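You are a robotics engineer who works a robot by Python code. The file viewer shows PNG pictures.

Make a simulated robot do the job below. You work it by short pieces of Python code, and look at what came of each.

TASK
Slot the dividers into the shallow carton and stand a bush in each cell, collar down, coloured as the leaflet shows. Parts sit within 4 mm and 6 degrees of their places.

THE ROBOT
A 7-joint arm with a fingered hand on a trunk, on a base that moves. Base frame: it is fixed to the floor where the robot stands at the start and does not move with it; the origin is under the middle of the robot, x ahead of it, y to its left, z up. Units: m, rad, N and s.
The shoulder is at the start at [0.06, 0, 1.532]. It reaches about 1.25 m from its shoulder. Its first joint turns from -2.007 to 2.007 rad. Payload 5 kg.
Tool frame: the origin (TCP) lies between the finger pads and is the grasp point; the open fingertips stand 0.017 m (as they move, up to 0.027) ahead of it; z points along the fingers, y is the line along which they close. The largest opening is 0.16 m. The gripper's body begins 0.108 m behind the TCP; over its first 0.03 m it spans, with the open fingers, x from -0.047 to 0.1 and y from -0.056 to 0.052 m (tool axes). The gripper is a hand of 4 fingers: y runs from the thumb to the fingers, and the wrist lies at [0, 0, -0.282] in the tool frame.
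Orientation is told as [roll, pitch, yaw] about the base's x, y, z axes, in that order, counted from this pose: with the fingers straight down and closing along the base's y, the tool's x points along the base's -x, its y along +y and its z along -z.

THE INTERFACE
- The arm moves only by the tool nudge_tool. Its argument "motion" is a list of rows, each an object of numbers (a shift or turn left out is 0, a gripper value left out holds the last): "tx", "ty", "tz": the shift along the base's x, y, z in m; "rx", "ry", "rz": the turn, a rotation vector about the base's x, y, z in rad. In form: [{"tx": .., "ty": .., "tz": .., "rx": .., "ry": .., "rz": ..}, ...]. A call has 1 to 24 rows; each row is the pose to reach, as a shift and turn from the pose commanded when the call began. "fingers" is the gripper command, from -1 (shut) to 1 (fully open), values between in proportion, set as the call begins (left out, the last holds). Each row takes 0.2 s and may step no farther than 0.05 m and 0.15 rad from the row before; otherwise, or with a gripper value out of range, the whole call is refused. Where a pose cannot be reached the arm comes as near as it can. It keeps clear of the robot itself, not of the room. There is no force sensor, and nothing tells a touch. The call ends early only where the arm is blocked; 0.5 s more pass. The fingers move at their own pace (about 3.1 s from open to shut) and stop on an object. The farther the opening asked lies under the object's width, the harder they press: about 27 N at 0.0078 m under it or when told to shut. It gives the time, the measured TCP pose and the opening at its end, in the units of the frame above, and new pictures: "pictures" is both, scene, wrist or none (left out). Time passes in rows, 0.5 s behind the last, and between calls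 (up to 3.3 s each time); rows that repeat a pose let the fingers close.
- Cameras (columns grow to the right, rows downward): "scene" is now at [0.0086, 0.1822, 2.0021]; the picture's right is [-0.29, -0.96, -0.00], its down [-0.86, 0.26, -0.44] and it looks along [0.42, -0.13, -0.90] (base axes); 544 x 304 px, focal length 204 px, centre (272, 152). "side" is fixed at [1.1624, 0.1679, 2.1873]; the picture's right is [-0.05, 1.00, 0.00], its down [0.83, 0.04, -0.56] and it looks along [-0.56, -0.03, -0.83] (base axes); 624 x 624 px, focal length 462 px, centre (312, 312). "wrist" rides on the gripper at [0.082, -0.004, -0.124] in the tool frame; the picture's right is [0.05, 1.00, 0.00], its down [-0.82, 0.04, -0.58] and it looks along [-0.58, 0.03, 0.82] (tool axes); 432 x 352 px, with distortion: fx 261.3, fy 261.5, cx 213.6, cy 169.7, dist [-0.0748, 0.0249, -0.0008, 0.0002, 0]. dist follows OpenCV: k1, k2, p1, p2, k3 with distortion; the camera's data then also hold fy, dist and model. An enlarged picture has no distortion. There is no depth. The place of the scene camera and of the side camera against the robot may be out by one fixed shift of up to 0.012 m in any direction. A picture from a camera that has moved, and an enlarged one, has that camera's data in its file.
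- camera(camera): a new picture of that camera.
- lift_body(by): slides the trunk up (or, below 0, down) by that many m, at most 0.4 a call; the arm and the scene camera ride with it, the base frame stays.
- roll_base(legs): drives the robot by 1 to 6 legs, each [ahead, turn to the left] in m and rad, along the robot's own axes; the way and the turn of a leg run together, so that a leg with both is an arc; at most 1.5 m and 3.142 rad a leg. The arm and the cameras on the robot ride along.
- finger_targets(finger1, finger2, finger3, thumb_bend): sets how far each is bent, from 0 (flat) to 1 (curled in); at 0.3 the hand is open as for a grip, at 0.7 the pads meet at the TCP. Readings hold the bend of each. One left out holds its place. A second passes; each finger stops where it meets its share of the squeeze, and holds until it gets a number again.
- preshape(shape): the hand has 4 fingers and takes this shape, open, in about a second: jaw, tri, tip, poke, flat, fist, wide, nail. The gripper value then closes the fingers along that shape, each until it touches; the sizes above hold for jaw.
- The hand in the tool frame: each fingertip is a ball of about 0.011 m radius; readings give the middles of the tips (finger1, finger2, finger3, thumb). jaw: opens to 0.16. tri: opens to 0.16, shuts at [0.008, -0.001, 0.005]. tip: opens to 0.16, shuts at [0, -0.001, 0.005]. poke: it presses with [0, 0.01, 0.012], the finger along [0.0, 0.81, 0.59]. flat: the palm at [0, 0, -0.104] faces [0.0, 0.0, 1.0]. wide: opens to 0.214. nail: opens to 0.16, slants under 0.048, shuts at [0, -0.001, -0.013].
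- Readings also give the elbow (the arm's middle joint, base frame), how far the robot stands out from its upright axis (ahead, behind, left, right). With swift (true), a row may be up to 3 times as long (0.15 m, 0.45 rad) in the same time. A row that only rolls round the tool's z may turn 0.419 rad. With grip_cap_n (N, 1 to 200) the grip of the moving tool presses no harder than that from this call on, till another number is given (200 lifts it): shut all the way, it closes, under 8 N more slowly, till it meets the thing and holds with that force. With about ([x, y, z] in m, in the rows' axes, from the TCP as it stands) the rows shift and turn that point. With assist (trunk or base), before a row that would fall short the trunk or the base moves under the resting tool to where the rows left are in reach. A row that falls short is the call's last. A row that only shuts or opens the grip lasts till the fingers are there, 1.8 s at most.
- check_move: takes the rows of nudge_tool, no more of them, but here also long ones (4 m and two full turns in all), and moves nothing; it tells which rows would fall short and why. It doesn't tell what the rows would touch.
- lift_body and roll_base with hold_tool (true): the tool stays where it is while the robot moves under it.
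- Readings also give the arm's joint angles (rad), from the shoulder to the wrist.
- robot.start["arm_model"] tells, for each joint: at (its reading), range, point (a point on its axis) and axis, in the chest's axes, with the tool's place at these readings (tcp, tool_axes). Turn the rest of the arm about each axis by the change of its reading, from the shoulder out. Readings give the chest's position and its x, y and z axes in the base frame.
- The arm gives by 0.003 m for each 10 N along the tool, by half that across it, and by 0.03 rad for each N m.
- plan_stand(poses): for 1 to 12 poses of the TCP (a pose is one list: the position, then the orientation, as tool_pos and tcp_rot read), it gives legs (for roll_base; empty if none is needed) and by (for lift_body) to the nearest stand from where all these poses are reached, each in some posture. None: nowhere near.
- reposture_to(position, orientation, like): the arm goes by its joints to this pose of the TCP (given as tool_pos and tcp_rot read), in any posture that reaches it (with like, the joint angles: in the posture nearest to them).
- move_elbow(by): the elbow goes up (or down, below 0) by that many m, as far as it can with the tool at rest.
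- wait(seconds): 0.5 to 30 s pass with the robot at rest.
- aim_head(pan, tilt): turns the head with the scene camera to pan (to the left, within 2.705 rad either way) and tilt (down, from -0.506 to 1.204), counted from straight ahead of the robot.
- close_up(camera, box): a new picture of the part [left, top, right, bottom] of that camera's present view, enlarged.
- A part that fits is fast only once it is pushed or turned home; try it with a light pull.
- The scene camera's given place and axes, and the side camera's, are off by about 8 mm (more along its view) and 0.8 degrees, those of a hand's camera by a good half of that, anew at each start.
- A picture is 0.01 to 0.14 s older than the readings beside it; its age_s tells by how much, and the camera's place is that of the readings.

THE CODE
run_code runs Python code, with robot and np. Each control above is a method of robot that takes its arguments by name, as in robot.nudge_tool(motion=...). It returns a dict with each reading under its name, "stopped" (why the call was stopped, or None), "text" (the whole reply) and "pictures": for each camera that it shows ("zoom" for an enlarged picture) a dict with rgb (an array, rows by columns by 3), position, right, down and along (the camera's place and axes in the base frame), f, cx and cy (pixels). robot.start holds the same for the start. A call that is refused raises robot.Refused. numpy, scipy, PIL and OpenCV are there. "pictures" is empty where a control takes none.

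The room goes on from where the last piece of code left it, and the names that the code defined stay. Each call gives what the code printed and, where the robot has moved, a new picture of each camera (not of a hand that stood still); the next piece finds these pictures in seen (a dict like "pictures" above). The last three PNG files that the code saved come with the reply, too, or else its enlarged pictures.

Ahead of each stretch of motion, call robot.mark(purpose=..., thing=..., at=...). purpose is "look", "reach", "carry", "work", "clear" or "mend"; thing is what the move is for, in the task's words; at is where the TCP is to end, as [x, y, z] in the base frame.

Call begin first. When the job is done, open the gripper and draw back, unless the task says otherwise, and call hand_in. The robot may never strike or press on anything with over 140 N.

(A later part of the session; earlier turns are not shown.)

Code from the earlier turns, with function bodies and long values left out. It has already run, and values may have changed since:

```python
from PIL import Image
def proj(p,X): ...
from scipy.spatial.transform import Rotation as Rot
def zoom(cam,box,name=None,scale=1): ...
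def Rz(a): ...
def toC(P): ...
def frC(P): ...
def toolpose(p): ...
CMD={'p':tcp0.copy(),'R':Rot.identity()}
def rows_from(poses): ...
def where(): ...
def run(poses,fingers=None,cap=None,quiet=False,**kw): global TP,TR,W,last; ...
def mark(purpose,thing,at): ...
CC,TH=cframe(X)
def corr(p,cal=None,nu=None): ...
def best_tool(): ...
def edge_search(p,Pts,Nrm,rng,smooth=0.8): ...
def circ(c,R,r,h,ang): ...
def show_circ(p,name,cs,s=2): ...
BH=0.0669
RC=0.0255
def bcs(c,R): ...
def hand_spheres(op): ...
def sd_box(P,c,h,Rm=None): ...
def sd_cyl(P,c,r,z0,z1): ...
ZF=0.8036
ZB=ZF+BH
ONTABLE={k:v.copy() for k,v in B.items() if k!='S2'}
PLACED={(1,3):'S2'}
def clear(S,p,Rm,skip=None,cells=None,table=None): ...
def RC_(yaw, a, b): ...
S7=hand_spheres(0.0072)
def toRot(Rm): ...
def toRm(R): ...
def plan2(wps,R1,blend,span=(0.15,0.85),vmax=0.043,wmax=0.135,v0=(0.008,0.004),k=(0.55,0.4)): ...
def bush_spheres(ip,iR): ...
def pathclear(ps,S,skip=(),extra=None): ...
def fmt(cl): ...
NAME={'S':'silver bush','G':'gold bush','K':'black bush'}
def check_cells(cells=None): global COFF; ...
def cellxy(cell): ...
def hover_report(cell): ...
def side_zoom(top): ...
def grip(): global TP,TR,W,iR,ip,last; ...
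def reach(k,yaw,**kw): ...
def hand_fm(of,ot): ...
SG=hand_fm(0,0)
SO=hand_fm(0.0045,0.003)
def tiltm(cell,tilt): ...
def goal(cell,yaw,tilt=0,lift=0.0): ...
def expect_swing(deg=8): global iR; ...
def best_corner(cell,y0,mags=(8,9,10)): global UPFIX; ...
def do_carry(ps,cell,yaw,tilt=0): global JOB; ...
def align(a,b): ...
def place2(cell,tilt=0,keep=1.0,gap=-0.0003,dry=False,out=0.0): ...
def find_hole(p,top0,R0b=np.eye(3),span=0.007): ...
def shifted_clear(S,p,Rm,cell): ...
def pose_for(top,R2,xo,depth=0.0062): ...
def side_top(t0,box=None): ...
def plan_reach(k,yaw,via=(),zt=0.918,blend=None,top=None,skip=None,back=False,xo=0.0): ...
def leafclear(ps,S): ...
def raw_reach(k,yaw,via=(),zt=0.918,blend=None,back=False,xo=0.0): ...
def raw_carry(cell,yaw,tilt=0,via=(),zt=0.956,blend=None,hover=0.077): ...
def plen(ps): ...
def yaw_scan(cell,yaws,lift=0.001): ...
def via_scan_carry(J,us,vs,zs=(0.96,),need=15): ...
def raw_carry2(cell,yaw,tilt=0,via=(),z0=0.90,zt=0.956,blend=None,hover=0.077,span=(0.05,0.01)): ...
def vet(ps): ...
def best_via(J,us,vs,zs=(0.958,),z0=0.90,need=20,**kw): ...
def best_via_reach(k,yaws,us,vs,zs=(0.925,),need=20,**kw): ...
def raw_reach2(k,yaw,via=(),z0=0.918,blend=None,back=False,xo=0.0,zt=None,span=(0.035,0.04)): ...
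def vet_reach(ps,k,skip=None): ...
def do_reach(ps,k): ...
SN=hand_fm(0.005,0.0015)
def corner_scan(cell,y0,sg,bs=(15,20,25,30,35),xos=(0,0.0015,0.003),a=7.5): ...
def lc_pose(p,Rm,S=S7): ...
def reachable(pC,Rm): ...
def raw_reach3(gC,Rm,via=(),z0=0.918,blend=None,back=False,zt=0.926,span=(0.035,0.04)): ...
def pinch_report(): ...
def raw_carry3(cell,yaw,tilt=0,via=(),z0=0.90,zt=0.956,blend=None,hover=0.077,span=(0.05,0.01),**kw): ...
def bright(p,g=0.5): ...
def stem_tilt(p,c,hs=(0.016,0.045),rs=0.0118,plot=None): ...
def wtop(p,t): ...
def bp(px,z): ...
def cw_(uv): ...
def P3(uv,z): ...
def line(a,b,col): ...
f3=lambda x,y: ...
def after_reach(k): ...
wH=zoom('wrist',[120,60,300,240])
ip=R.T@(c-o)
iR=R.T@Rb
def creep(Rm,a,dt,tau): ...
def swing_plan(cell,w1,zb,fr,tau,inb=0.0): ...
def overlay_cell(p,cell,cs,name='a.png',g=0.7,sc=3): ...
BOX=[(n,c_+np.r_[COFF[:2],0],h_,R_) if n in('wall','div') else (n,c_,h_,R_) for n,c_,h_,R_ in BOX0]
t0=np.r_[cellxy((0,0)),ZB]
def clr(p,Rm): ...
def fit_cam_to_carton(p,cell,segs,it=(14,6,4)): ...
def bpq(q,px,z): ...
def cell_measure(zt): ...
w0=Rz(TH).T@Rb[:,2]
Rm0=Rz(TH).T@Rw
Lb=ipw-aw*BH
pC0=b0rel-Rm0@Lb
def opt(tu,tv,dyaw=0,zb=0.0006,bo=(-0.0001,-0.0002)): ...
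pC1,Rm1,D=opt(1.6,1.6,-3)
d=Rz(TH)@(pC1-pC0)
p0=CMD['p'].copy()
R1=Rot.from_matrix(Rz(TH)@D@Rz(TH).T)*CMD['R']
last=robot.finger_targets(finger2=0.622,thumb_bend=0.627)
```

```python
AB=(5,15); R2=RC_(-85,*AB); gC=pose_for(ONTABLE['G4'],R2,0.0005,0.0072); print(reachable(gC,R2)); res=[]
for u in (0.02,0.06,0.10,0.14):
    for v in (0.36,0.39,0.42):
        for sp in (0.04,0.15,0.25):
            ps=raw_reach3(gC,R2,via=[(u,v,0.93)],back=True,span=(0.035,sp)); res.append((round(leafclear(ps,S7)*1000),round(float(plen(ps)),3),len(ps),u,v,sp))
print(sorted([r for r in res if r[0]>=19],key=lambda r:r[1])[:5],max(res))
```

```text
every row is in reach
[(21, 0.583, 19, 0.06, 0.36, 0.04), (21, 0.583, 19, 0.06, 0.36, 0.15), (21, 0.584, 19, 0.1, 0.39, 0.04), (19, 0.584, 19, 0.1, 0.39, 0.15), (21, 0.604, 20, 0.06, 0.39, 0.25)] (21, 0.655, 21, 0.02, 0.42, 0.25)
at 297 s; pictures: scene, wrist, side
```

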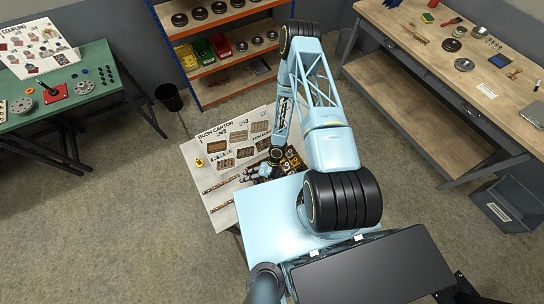

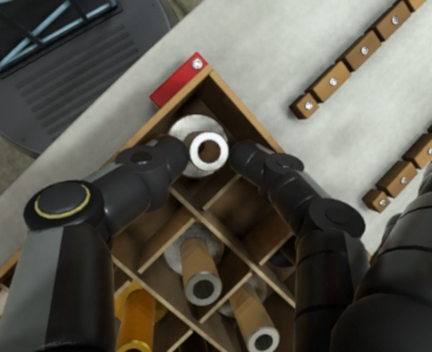

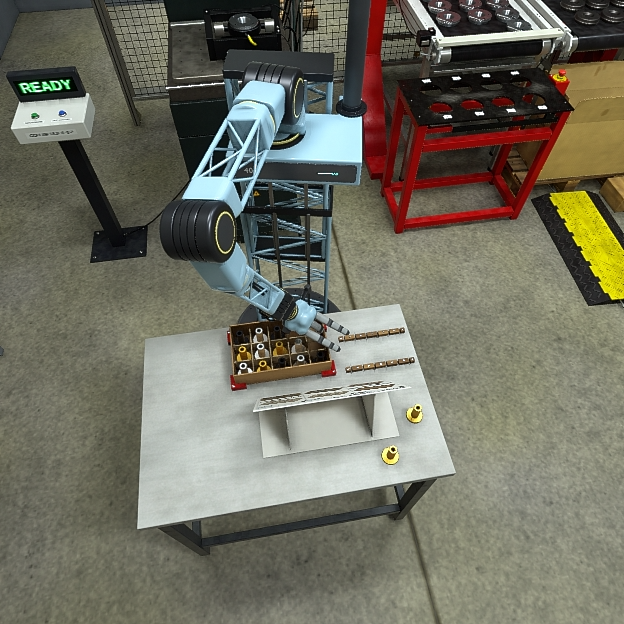

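```python
gC=pose_for(ONTABLE['G4'],R2,0.0012,0.0072)
ps=vet_reach(raw_reach3(gC,R2,via=[(0.08,0.38,0.93)],back=True,span=(0.035,0.12)),'G4'); print(leafclear(ps,S7)); do_reach(ps,'G4'); pinch_report()
```

```text
19 rows; clearance mm: 2wa 7wa 26 28 28 50 46 33 29 34 36 38 42 26 21 21 21 21 21
every row is in reach
0.020519230339326885
tool [0.2873 0.3889 0.8637] cmd [0.2883 0.3882 0.8641] bush [0.2894 0.3857 0.8652] was [0.2886 0.3885 0.8652] score 1.76 fit 0.30 pinch offset (tool) [-0.0019  0.0005  0.0011]
[0.0003, 0.0257, 0.0053] [0.0001, -0.0278, 0.0034] q [-1.061, 1.504, -0.37, 1.306, 0.257, 0.456, 0.454]
carton moved mm,mm,deg [ 1.19 -0.17 -0.08]
cell offsets mm (u,v): {(1, 3): ([-0.9, -0.0], 0.1), (0, 3): ([-0.6, 0.7], 0.1), (1, 4): ([0.4, 1.8], 0.1), (0, 4): ([-0.6, -2.3], 0.5), (2, 4): ([-0.1, -0.0], 0.2), (0, 2): ([0.9, -0.1], 0.6), (2, 3): ([1.6, 0.7], 0.1), (2, 2): ([0.0, 0.7], 0.1), (1, 1): ([0.4, 1.3], 0.1), (1, 2): ([0.8, -0.3], 0.1), (2, 1): ([0.8, 0.1], 0.1), (2, 0): ([-1.7, 2.6], 0.3), (0, 0): ([1.8, 1.2], 0.3)}
stem relative to the pinch: toward camera -1.4 mm, toward finger 0.6 mm, depth 7.9 mm
at 302 s; pictures: scene, wrist, side, a.png
```

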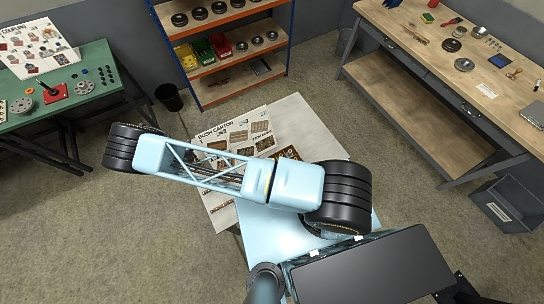

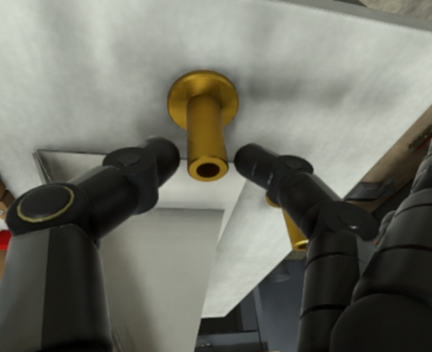

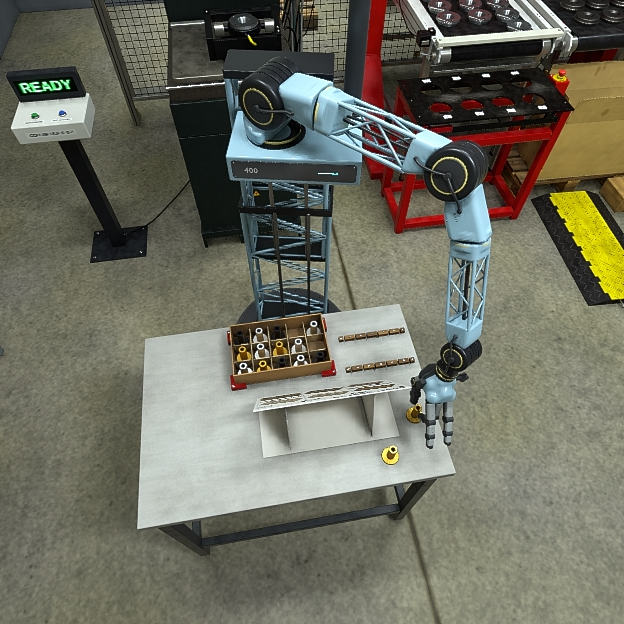

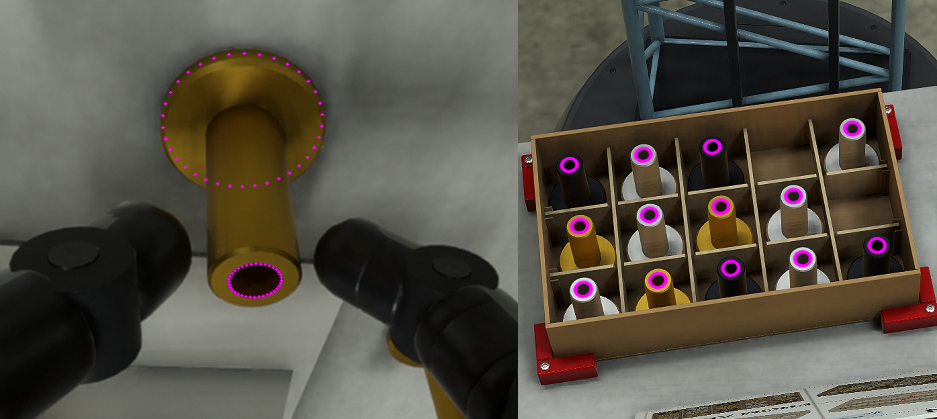

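```python
c,Rb=grip(); expect_swing(); UPFIX=1.0; TAU=4.5
def nb_clear(S,p,Rm,cells):
    P=p+S[:,:3]@Rm.T; return [round(float((sd_cyl(P,np.array(c_),.0118,.80,ZB)-S[:,3]).min()*1e3),1) for c_ in cells]
NB=[cellxy((0,0))+[.0018,.0012],cellxy((2,0))+[-.0017,.0026],cellxy((1,1))+[.0004,.0013]]
for yaw in (-100,-90,-85,-80,-75,-70,-65,-60):
    pC,Rm=goal((1,0),yaw,0,0.0008); P=pC+SO[:,:3]@Rm.T
    wl=min((sd_box(P,c_,h_,R_)-SO[:,3]).min() for n,c_,h_,R_ in BOX if n=='wall'); dv=min((sd_box(P,c_,h_,R_)-SO[:,3]).min() for n,c_,h_,R_ in BOX if n=='div')
    print(yaw,'open: wall %.1f div %.1f'%(wl*1e3,dv*1e3),nb_clear(SO,pC,Rm,NB))
J=((1,0),-75,0); S=np.vstack([hand_spheres(0),bush_spheres(ip,iR)]); res=[]
for u in (0.02,0.06,0.10,0.14):
    for v in (0.34,0.37,0.40):
        ps=raw_carry3(*J,via=[(u,v,0.958)],z0=0.93); res.append((round(leafclear(ps,S)*1000),round(float(plen(ps)),3),len(ps),u,v))
print(sorted([r for r in res if r[0]>=19],key=lambda r:r[1])[:5],max(res))
```

```text
grip: tips [0.0001, 0.0186, 0.0097] [0.0002, -0.0232, 0.005] bend [0.0, 0.65, 0.0, 0.65] in hand [-0.0027 -0.0001 -0.0006] tilt deg [-0.3  1.5] score 0.88
-100 open: wall 2.8 div 0.3 [4.6, 9.3, 39.9]
-90 open: wall 10.1 div 0.3 [1.9, 9.5, 41.9]
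-85 open: wall 8.5 div 0.3 [1.3, 10.2, 39.9]
-80 open: wall 5.6 div 0.3 [1.3, 11.1, 37.8]
-75 open: wall 3.1 div 0.3 [1.4, 12.3, 35.7]
-70 open: wall 1.2 div 0.3 [0.7, 13.9, 33.6]
-65 open: wall 1.2 div 0.5 [1.4, 15.5, 31.5]
-60 open: wall 0.6 div 1.0 [1.9, 17.0, 29.3]
[(21, 0.521, 17, 0.06, 0.37), (21, 0.521, 17, 0.1, 0.4), (21, 0.545, 17, 0.06, 0.4), (21, 0.549, 18, 0.02, 0.37), (21, 0.574, 18, 0.02, 0.4)] (21, 0.574, 18, 0.02, 0.4)
at 303 s; pictures: scene, wrist, side, 657_zoom.png
```

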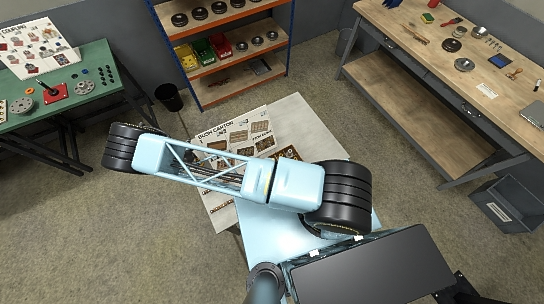

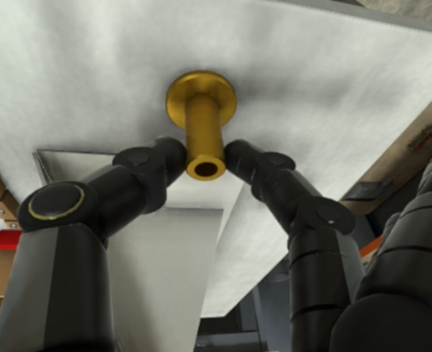

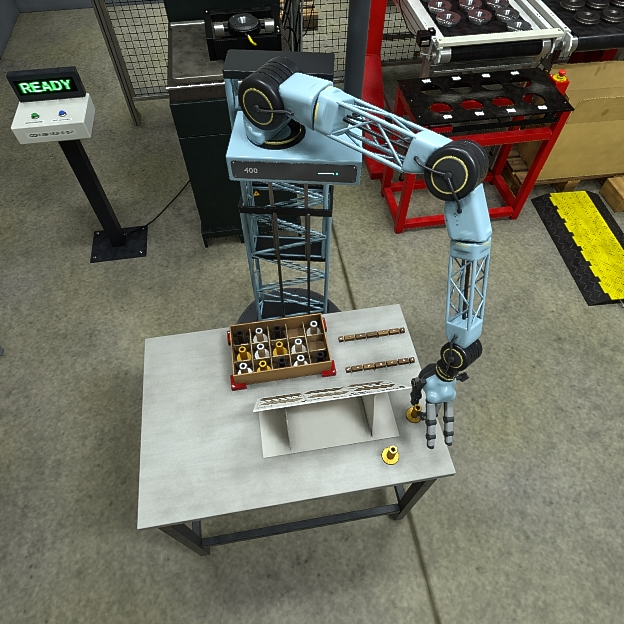

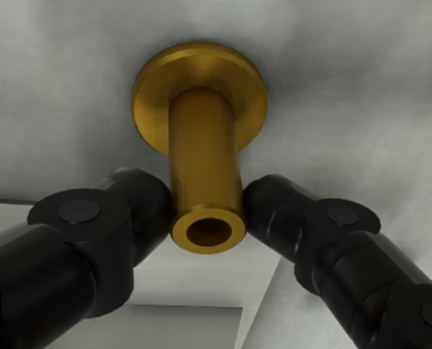

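```python
J=((1,0),-96,0); ps=vet(raw_carry3(*J,via=[(0.07,0.385,0.958)],z0=0.93)); print(leafclear(ps,S))
do_carry(ps,*J); place2((1,0),dry=True,gap=0.0008)
ow,Rw=toolpose(wH); cw=ow+Rw@ip; ts,s_,sY=side_top(toC(cw)); print('top wrist',toC(cw),'side',ts,s_,'best',toC(best_tool()[0]+best_tool()[1]@ip),'cmd',toC(CMD['p']),'tool',toC(best_tool()[0]))
```

```text
17 rows; clearance mm: 4ta 17 21 31 34 32 29 25 39 50 49 38 17 16 15 11wa 7wa
every row is in reach
0.020519230339326885
score 0.92
in hand [-0.0017  0.0013 -0.0008] base [0.0013 0.1219 0.8801] off mm [-0.  -1.9] tilt [1.2 2. ] bend [0.0, 0.64, 0.0, 0.65] q [-0.911, 1.274, -0.213, 2.323, 0.222, -0.389, 0.515]
hand clearance 24 16 10wa 6di 3di 2di open (np.float64(0.0005610419147534474), 'div') hand lean deg 15.5
top wrist [0.0029 0.1237 0.9469] side [-0.0047  0.1182  0.9469] -0.031099395116303538 best [0.0027 0.1242 0.9469] cmd [0.0019 0.1253 0.9457] tool [0.0017 0.1258 0.9455]
at 307 s; pictures: scene, wrist, side, a.png
```

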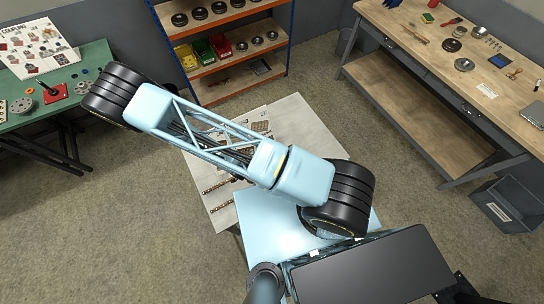

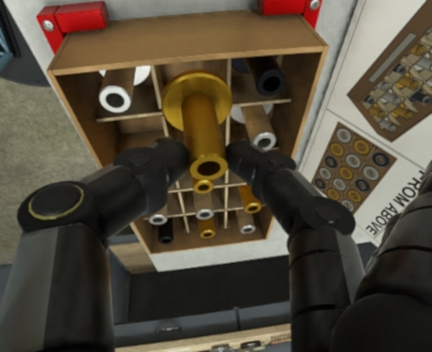

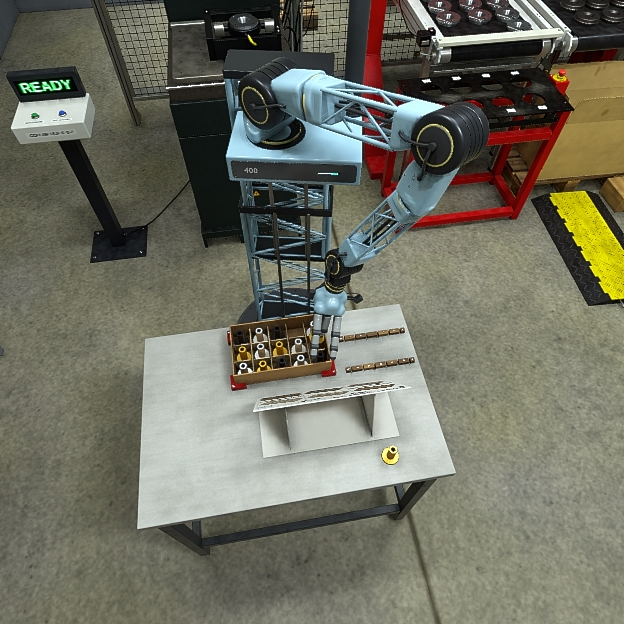

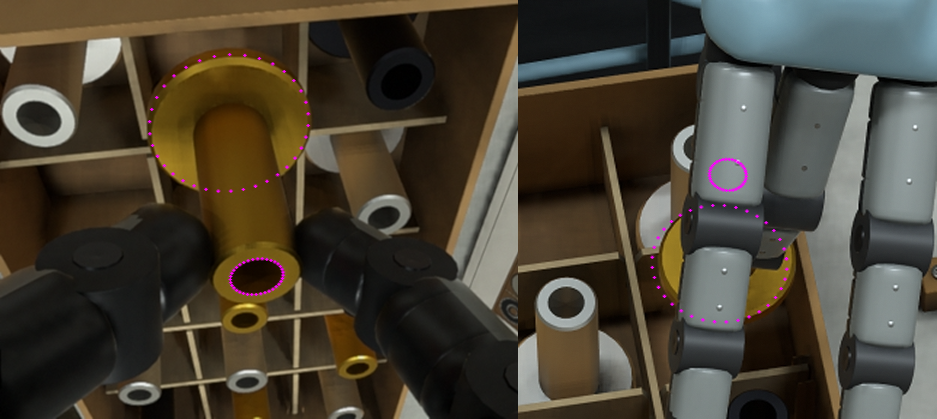

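```python
o,R=best_tool(); cb=o+R@ip; sY=side_zoom(cb); qs=corr(sY); Rb=R@iR
angs=np.radians(np.r_[np.linspace(55,125,15),np.linspace(-115,-65,12)])+TH
def collar_v(p,c,Rb):
    q=corr(p); P=circ(c,Rb,RC,-BH+0.003,angs); P1=circ(c,Rb,RC,-BH+0.003,angs+0.01); U=proj(q,P); t=proj(q,P1)-U; t/=np.linalg.norm(t,axis=1)[:,None]; N=np.c_[t[:,1],-t[:,0]]
    E,gm=edge_search(p,U,N,14); pxmm=q['f']/np.linalg.norm(q['position']-c)/1000; return ((E-U)*N).sum(1)/pxmm,gm
Rz_=align(np.array([0,0,1.]),Rb[:,2]); d,gm=collar_v(sY,cb,Rz_); print(d.round(1),gm.round(2))
top=toC(cb)+[0,0.0006,0]; w=Rz(TH)@np.r_[np.radians([1.2,0.8]),1]; w/=np.linalg.norm(w); Rn=align(np.array([0,0,1.]),w)
a=show_circ(wH,None,bcs(frC(top)+ow-o,Rn),1.5); b=show_circ(sY,None,bcs(frC(top),Rn),a.shape[0]/624); Image.fromarray(np.hstack([a,b[:a.shape[0]]])).save('a.png')
```

```text
[-1.9 -2.2 -0.7 -1.  -3.4  2.1  1.5  0.7 -2.3 -3.4 -0.3 -2.3 -0.4 -0.6  1.   2.   2.3  3.4  3.4  3.4  2.1  1.8  1.7  1.6  1.3  1.2  0.9] [0.44 0.36 0.19 0.31 0.52 0.58 0.7  0.85 0.28 0.05 0.02 0.15 0.19 0.17 0.16 0.51 0.79 0.59 0.51 0.43 0.18 0.24 0.39 0.33 0.3  0.22 0.2 ]
at 307 s; pictures: a.png
```

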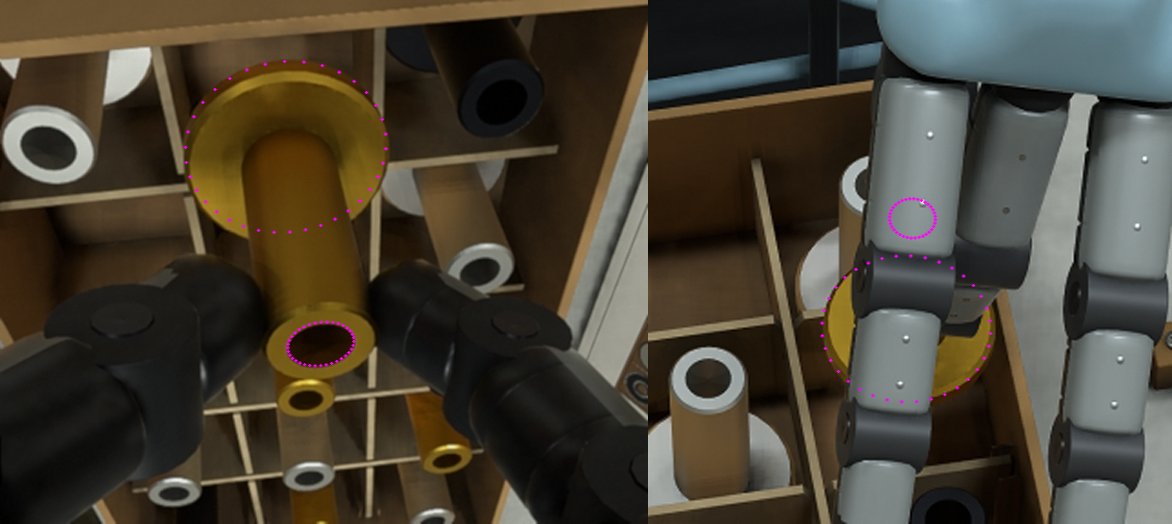

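```python
ip=R.T@(frC(top)-o); iR=R.T@Rn; hover_report((1,0))
place2((1,0),gap=0.0008,keep=1.0)
```

```text
in hand [-0.0012  0.0013 -0.001 ] base [0.0013 0.1239 0.88  ] off mm [-0.   0.1] tilt [1.2 0.8] bend [0.0, 0.64, 0.0, 0.65] q [-0.911, 1.274, -0.213, 2.323, 0.222, -0.389, 0.515]
hand clearance 25 17 11wa 6di 3di 1di open (np.float64(0.0005009825445582939), 'div') hand lean deg 16.4
set down: base z 0.8053 off mm [0.3 0.3] bend [0.0, 0.64, 0.0, 0.65]
released: top off mm [ 1.  -1.8] score 1.90 tips [0.0002, 0.0257, 0.0076] [-0.0003, -0.0248, 0.0048]
at 310 s; pictures: scene, wrist, side, b.png
```

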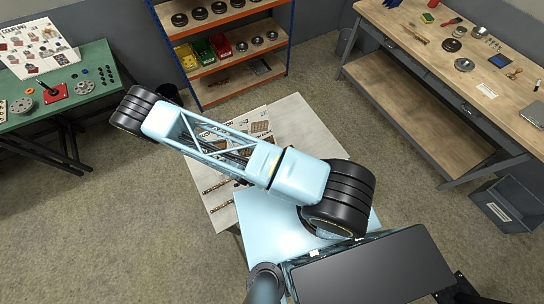

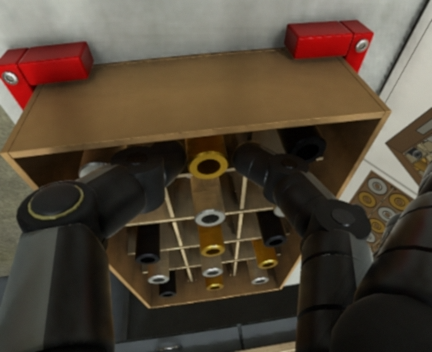

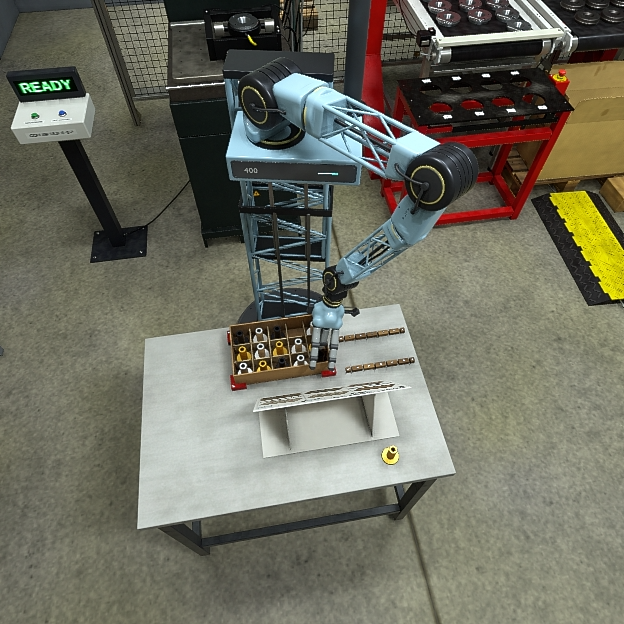

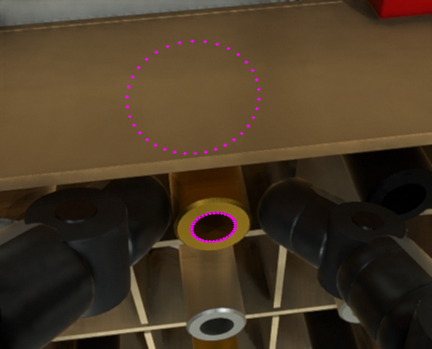

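```python
NB=[cellxy((0,0))+[.0018,.0012],cellxy((0,2))+[.0009,-.0001],cellxy((1,1))+[.0004,.0013],cellxy((1,0))+[.001,0],cellxy((1,2))]
for b in (-10,-5,0):
  row=[]
  for yaw in (-20,-15,-10,-5,0,10,20,25,30):
    Rm=RC_(yaw,8,b); pC=pose_for(np.r_[cellxy((0,1)),ZB+0.0008],Rm,0,0.0075); P=pC+SO[:,:3]@Rm.T
    wl=min((sd_box(P,c_,h_,R_)-SO[:,3]).min() for n,c_,h_,R_ in BOX if n=='wall'); dv=min((sd_box(P,c_,h_,R_)-SO[:,3]).min() for n,c_,h_,R_ in BOX if n=='div')
    row.append('%d: w%.1f d%.1f n%.1f'%(yaw,wl*1e3,dv*1e3,min(nb_clear(SO,pC,Rm,NB))))
  print(b,' | '.join(row))
for yaw,b in ((-60,-10),(-55,-12),(-65,-10),(-90,0)):
    R2=RC_(yaw,5,b); gC=pose_for(ONTABLE['G5'],R2,0.0008,0.0072); res=[]
    for u1 in (0.16,0.20):
        for z1 in (1.11,1.125):
            for u2 in (0.41,0.425,0.44):
                ps=raw_reach3(gC,R2,via=[(u1,0.19,z1),(u2,0.28,z1)],span=(0.035,0.2)); res.append((round(leafclear(ps,S7)*1000),round(float(plen(ps)),3),len(ps),u1,z1,u2))
    print(yaw,b,reachable(gC,R2)[:22],sorted([r for r in res if r[0]>=18],key=lambda r:r[1])[:3],max(res))
```

```text
-10 -20: w2.3 d1.0 n2.4 | -15: w5.8 d1.0 n2.5 | -10: w9.4 d1.0 n3.4 | -5: w13.2 d1.0 n2.9 | 0: w16.7 d1.0 n3.1 | 10: w15.1 d1.0 n5.0 | 20: w10.6 d1.1 n5.5 | 25: w9.0 d1.4 n6.9 | 30: w6.8 d2.1 n9.2
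-5 -20: w1.5 d1.3 n2.7 | -15: w4.6 d1.3 n2.6 | -10: w8.4 d1.3 n3.9 | -5: w12.3 d1.3 n3.2 | 0: w16.2 d1.3 n3.1 | 10: w13.2 d1.3 n4.6 | 20: w8.8 d1.3 n4.4 | 25: w7.4 d1.7 n5.6 | 30: w5.9 d2.0 n8.0
0 -20: w0.7 d1.6 n3.6 | -15: w3.1 d1.6 n3.3 | -10: w7.0 d1.6 n4.3 | -5: w11.2 d1.6 n3.5 | 0: w15.5 d1.6 n3.2 | 10: w11.3 d1.6 n4.1 | 20: w7.0 d1.6 n3.4 | 25: w5.8 d1.6 n4.6 | 30: w4.8 d1.6 n6.9
-60 -10 every row is in reach [(20, 0.761, 23, 0.2, 1.11, 0.41), (21, 0.771, 24, 0.16, 1.11, 0.41), (21, 0.774, 24, 0.2, 1.11, 0.425)] (21, 0.823, 25, 0.16, 1.125, 0.44)
-55 -12 every row is in reach [(19, 0.761, 23, 0.2, 1.11, 0.41), (24, 0.771, 24, 0.16, 1.11, 0.41), (21, 0.774, 24, 0.2, 1.11, 0.425)] (24, 0.823, 25, 0.16, 1.125, 0.44)
-65 -10 every row is in reach [(19, 0.761, 23, 0.2, 1.11, 0.41), (19, 0.771, 24, 0.16, 1.11, 0.41), (19, 0.774, 24, 0.2, 1.11, 0.425)] (19, 0.823, 25, 0.16, 1.125, 0.44)
-90 0 every row is in reach [(18, 0.774, 24, 0.2, 1.11, 0.425), (18, 0.783, 24, 0.16, 1.11, 0.425), (18, 0.787, 24, 0.2, 1.11, 0.44)] (18, 0.823, 25, 0.16, 1.125, 0.44)
at 310 s; pictures: scene, wrist, side
```

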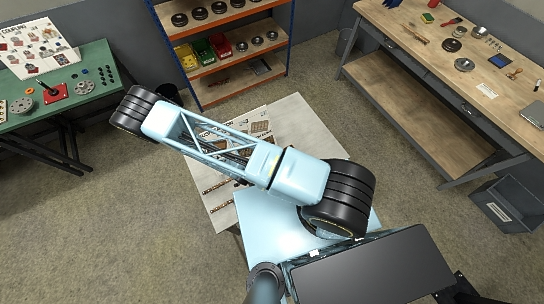

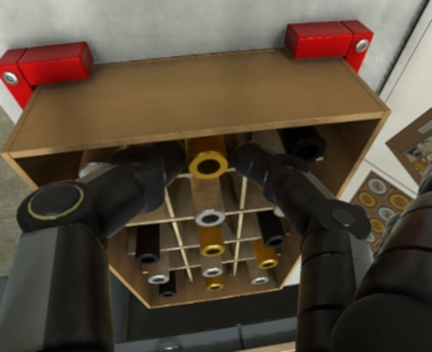

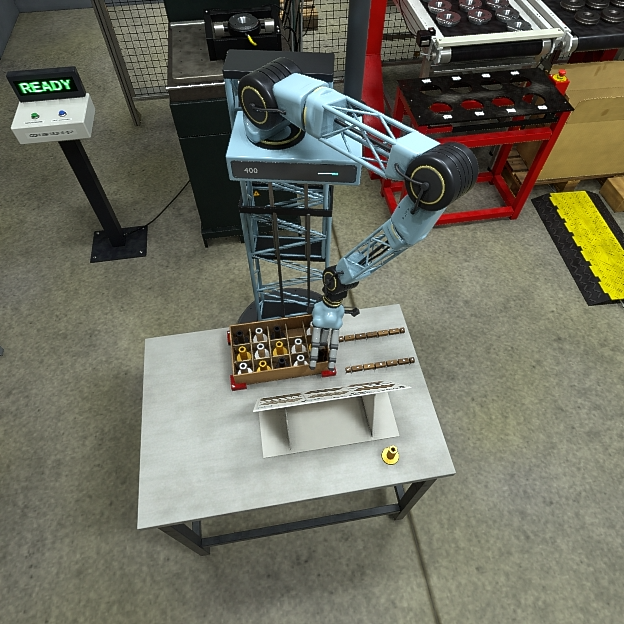

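```python
AB=(5,-12); R2=RC_(-55,*AB); gC=pose_for(ONTABLE['G5'],R2,0.0008,0.0072)
ps=vet_reach(raw_reach3(gC,R2,via=[(0.16,0.19,1.112),(0.412,0.28,1.115)],span=(0.035,0.2)),'G5'); print(leafclear(ps,S7)); do_reach(ps,'G5'); pinch_report()
```

```text
24 rows; clearance mm: 5(0 14 31 56 56 51 49 41 42 54 31 30 29 33 47 33 28 31 25 24 29 28 26 25
every row is in reach
0.024072955816114745
tool [0.401  0.278  0.8643] cmd [0.4012 0.2775 0.8642] bush [0.402  0.2781 0.8652] was [0.4002 0.2804 0.8652] score 0.89 fit 0.39 pinch offset (tool) [ 0.0002 -0.0003  0.0004]
[-0.0002, 0.0249, 0.0058] [0.0002, -0.0281, 0.0043] q [-0.208, 1.553, 0.386, 1.121, -0.323, 0.543, -0.318]
carton moved mm,mm,deg [ 1.19 -0.14 -0.1 ]
cell offsets mm (u,v): {(1, 3): ([-0.9, -0.0], 0.1), (0, 3): ([-0.6, 0.7], 0.1), (1, 4): ([0.4, 1.8], 0.1), (0, 4): ([-0.6, -2.3], 0.1), (2, 4): ([-0.1, -0.0], 0.2), (0, 2): ([0.9, -0.2], 0.3), (2, 3): ([1.6, 0.7], 0.1), (2, 2): ([0.1, 0.7], 0.1), (1, 1): ([0.4, 1.3], 0.2), (1, 2): ([0.8, -0.3], 0.1), (2, 1): ([0.8, 0.0], 0.1), (2, 0): ([-1.7, 2.6], 0.0), (0, 0): ([1.8, 1.2], 0.5), (1, 0): ([1.4, -0.3], 0.0)}
stem relative to the pinch: toward camera -0.2 mm, toward finger -0.2 mm, depth 8.1 mm
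at 315 s; pictures: scene, wrist, side, a.png
```

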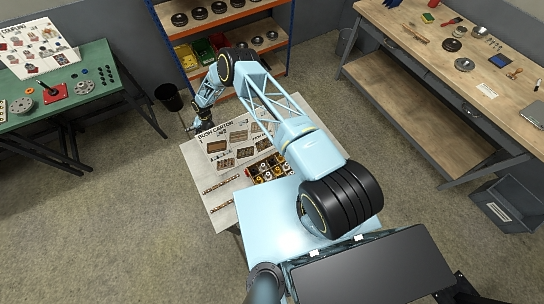

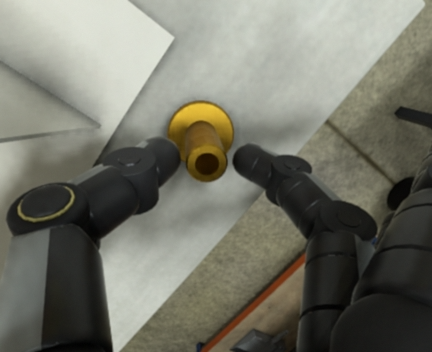

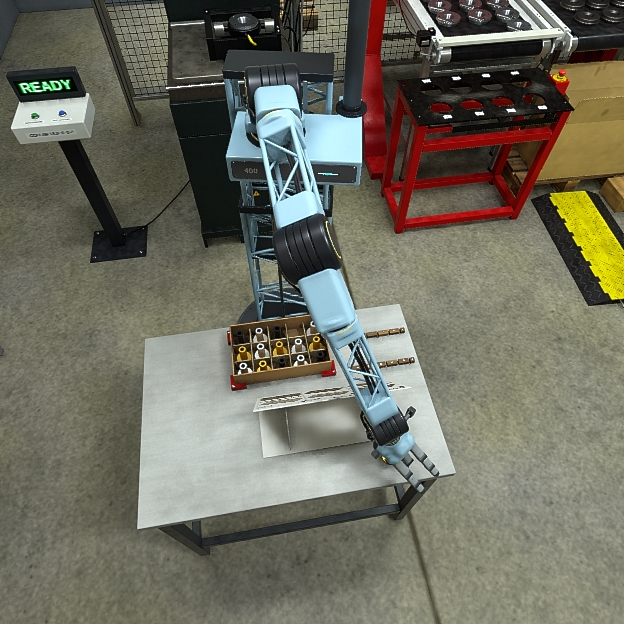

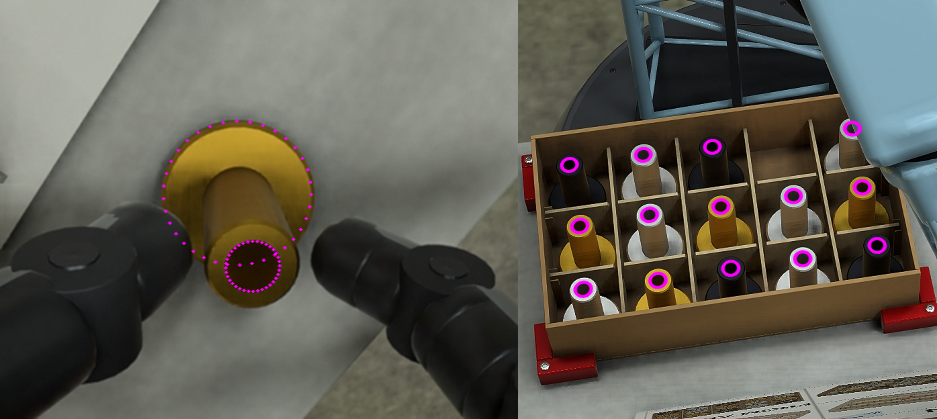

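```python
c,Rb=grip(); expect_swing(); UPFIX=1.0
for yaw in (10,20,25,30,35):
    pC,Rm=goal((0,1),yaw,0,0.0008); P=pC+SO[:,:3]@Rm.T
    wl=min((sd_box(P,c_,h_,R_)-SO[:,3]).min() for n,c_,h_,R_ in BOX if n=='wall'); dv=min((sd_box(P,c_,h_,R_)-SO[:,3]).min() for n,c_,h_,R_ in BOX if n=='div')
    print(yaw,'open: wall %.1f div %.1f'%(wl*1e3,dv*1e3),nb_clear(SO,pC,Rm,NB))
J=((0,1),28,0); S=np.vstack([hand_spheres(0),bush_spheres(ip,iR)]); res=[]
for u1 in (0.405,0.42):
  for z1 in (1.15,1.17):
    for u2 in (0.18,0.22,0.25):
        for z2 in (1.16,1.18):
          for sp in (0.2,0.27):
            ps=raw_carry3(*J,via=[(u1,0.275,z1),(u2,0.2,z2)],z0=0.93,zt=0.975,span=(sp,0.02),vmax=0.046); res.append((round(leafclear(ps,S)*1000),round(float(plen(ps)),3),len(ps),u1,z1,u2,z2,sp))
print(sorted([r for r in res if r[0]>=22],key=lambda r:(r[2],r[1]))[:6],max(res))
```

```text
grip: tips [-0.0004, 0.0181, 0.0105] [-0.0004, -0.023, 0.004] bend [0.0, 0.65, 0.0, 0.65] in hand [ 0.0017 -0.     -0.0009] tilt deg [-0.1 -0.3] score 0.87
10 open: wall 14.9 div 0.3 [12.0, 5.7, 36.6, 45.5, 26.8]
20 open: wall 10.5 div 0.5 [10.7, 6.1, 31.0, 52.6, 22.7]
25 open: wall 8.5 div 1.1 [11.0, 7.7, 28.4, 55.2, 22.0]
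30 open: wall 6.3 div 1.9 [12.1, 10.1, 25.9, 57.4, 21.0]
35 open: wall 4.2 div 2.0 [14.0, 13.3, 23.7, 59.7, 20.4]
[(24, 0.849, 23, 0.405, 1.15, 0.25, 1.18, 0.2), (24, 0.849, 23, 0.405, 1.15, 0.25, 1.18, 0.27), (24, 0.852, 24, 0.405, 1.15, 0.22, 1.18, 0.2), (24, 0.852, 24, 0.405, 1.15, 0.22, 1.18, 0.27), (23, 0.852, 24, 0.405, 1.17, 0.25, 1.16, 0.2), (22, 0.852, 24, 0.405, 1.17, 0.25, 1.16, 0.27)] (24, 0.888, 24, 0.42, 1.17, 0.18, 1.18, 0.27)
at 316 s; pictures: scene, wrist, side, 685_zoom.png
```

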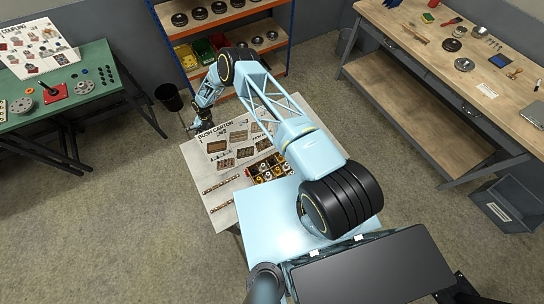

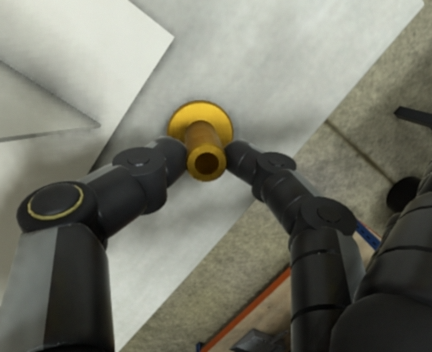

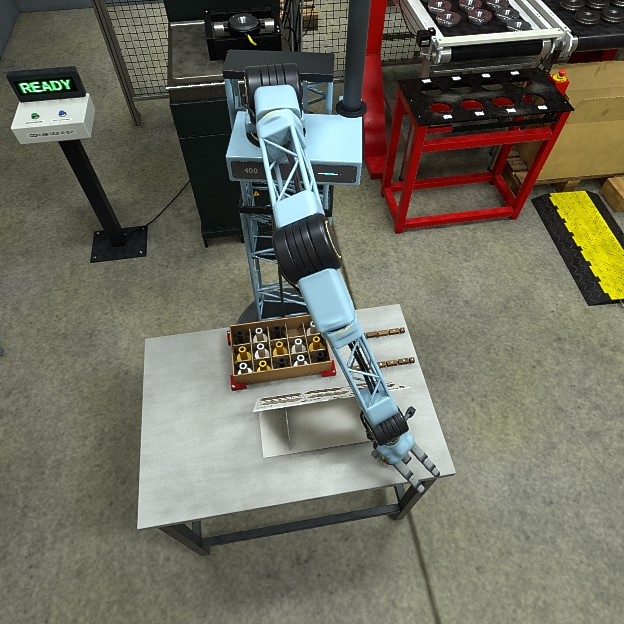

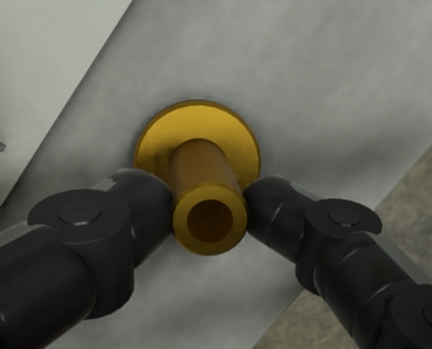

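```python
J=((0,1),30,0); ps=vet(raw_carry3(*J,via=[(0.407,0.275,1.155),(0.24,0.2,1.18)],z0=0.93,zt=0.975,span=(0.25,0.02),vmax=0.046)); print(leafclear(ps,S),robot.check_move(motion=rows_from(ps))['text'].split('\n')[0])
do_carry(ps,*J); place2((0,1),dry=True,gap=0.0005)
ow,Rw=toolpose(wH); cw=ow+Rw@ip; ts,s_,sY=side_top(toC(cw)); print('top wrist',toC(cw),'side',ts,s_,'best',toC(best_tool()[0]+best_tool()[1]@ip),'cmd',toC(CMD['p']),'tool',toC(best_tool()[0]))
```

```text
24 rows; clearance mm: 4ta 17 24 28 33 30 52 56 38 32 35 38 60 83 101 119 120 99 78 57 38 23 12 6wa
every row is in reach
0.02383015895852178 every row is in reach
score 0.84
in hand [ 0.0022  0.002  -0.0009] base [-0.0599  0.0641  0.8812] off mm [0.7 2.1] tilt [-1.5  1. ] bend [0.0, 0.64, 0.0, 0.65] q [-0.436, 1.243, -0.19, 2.318, -0.979, -0.279, -1.031]
hand clearance 22 11wa 9wa 7di 3di 2di open (np.float64(0.0013790292139293616), 'div') hand lean deg 15.5
top wrist [-0.0606  0.065   0.9488] side [-0.0626  0.0676  0.9488] 0.0815961209517258 best [-0.0617  0.0652  0.9481] cmd [-0.0594  0.062   0.9456] tool [-0.0592  0.0646  0.9465]
at 322 s; pictures: scene, wrist, side, a.png
```

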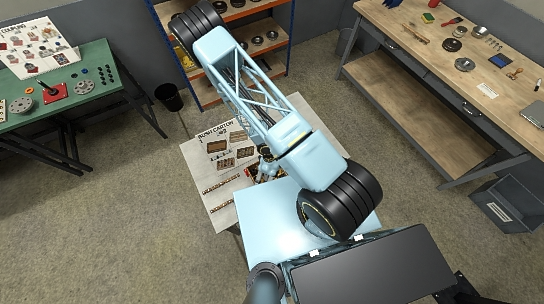

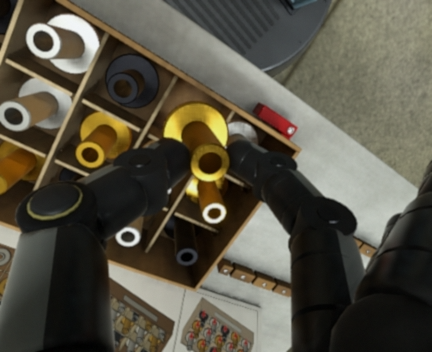

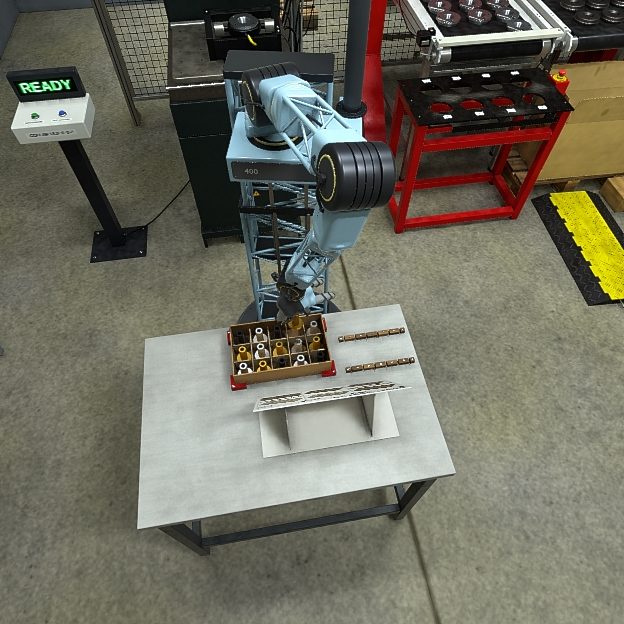

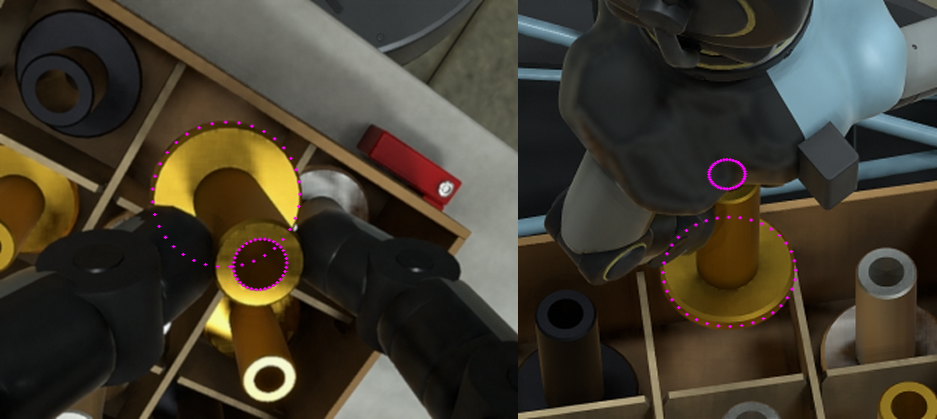

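```python
place2((0,1),gap=0.0003,keep=1.0)
wX=zoom('wrist',[120,50,300,230]); t0=np.r_[cellxy((0,1)),ZB]; cw=wtop(wX,t0); overlay_cell(wX,(0,1),bcs(cw,np.eye(3)))
```

```text
hand clearance 22 11wa 9wa 7di 3di 2di open (np.float64(0.0012197811116529634), 'div') hand lean deg 15.5
set down: base z 0.8041 off mm [-0.8 -0.1] bend [0.0, 0.64, 0.0, 0.65]
released: top off mm [0.  0.4] score 1.16 tips [-0.0009, 0.025, 0.0069] [0.0006, -0.0264, 0.0038]
at 325 s; pictures: scene, wrist, side, b.png, a.png
```

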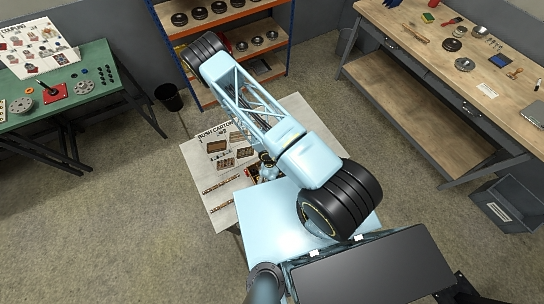

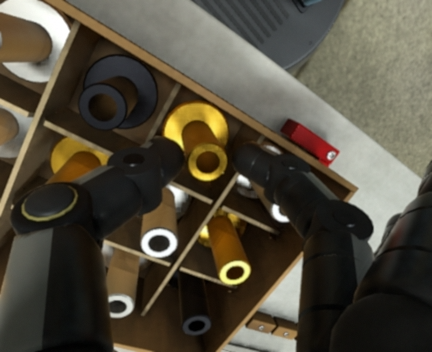

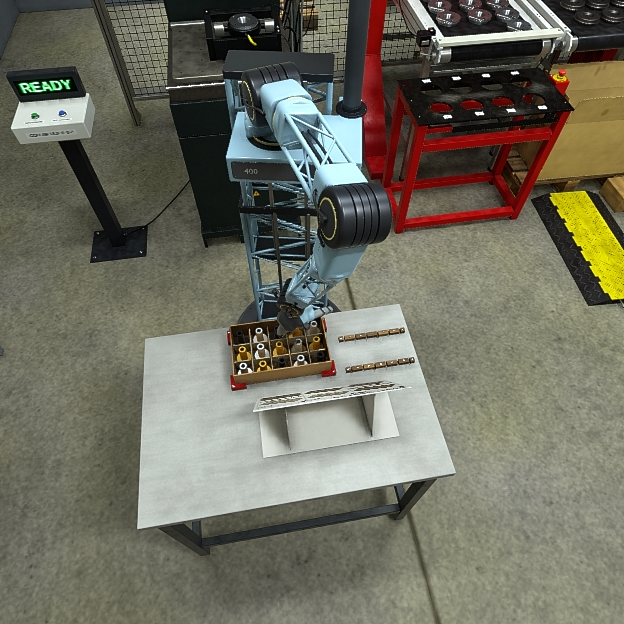

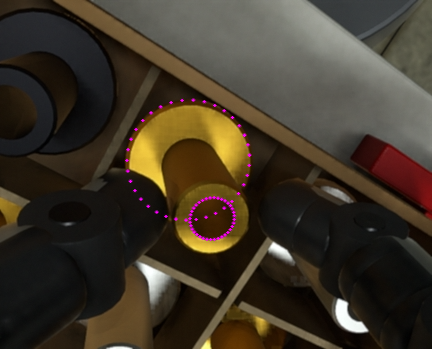

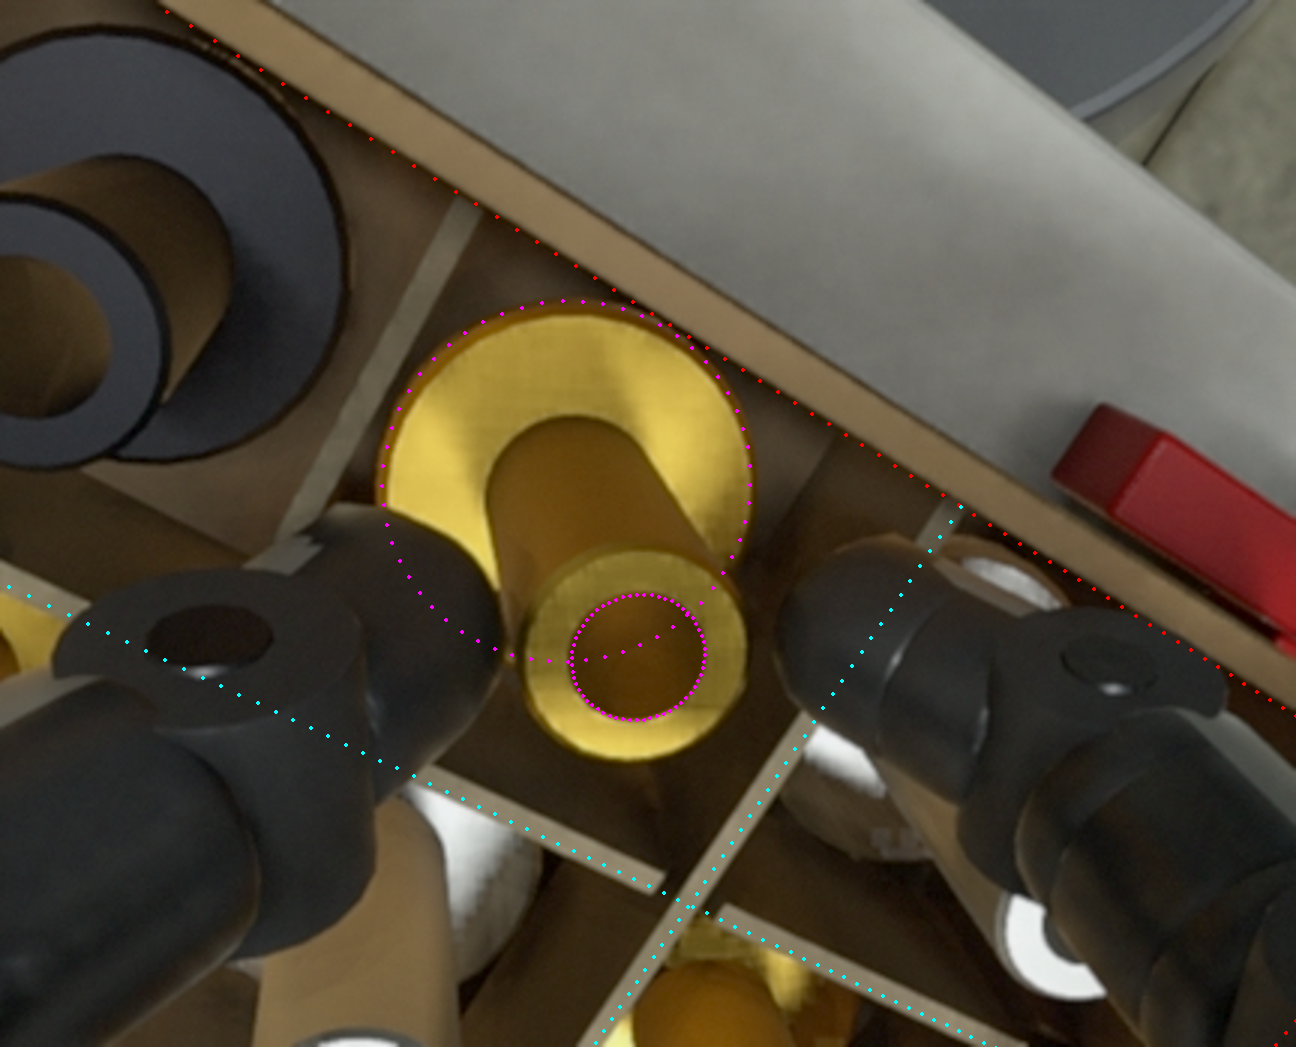

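```python
endC=np.array([-0.03,0.30,1.06]); R2=RC_(0,0,0)
ps=plan2([np.r_[CMD['p'][:2],0.97],frC(endC)],toRot(R2),[(0.05,0.06)],span=(0.05,0.01),v0=(0.009,0.008))
n1=next(i for i,(p,_) in enumerate(ps) if p[2]>0.915)+1
cl=pathclear(ps,S7,skip=((0,1),)); print(len(ps),n1,fmt(cl)); txt=robot.check_move(motion=rows_from(ps))['text'].split('\n')[0]; print(txt)
assert txt.startswith('every') and min(c_[0] for c_ in cl)>0.002
mark('clear',NAME['G'],ps[-1][0]); run(ps[:n1],quiet=True); run(ps[n1:],fingers=1.0,quiet=True)
print(last['opening'],toC(np.array(last['tool_pos'])))
z,cs=check_cells(); _=show_circ(z,'a.png',cs,1.6)
```

```text
12 3 6di 9wa 32 66 94 108 121 137 158 175 188 197
every row is in reach
0.1601 [-0.0316  0.3032  1.0608]
carton moved mm,mm,deg [ 1.2  -0.15 -0.08]
cell offsets mm (u,v): {(1, 3): ([-0.9, -0.0], 0.1), (0, 3): ([-0.6, 0.7], 0.0), (1, 4): ([0.4, 1.8], 0.0), (0, 4): ([-0.6, -2.3], 0.3), (2, 4): ([-0.1, -0.1], 0.1), (0, 2): ([0.9, -0.1], 0.5), (2, 3): ([1.6, 0.7], 0.2), (2, 2): ([0.0, 0.6], 0.1), (1, 1): ([0.4, 1.2], 0.2), (1, 2): ([0.7, -0.3], 0.1), (2, 1): ([0.8, 0.0], 0.1), (2, 0): ([-1.7, 2.6], 0.5), (0, 0): ([1.8, 1.2], 0.1), (1, 0): ([1.4, -0.3], 0.1), (0, 1): ([0.6, -0.3], 0.0)}
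at 329 s; pictures: scene, wrist, side, a.png
```

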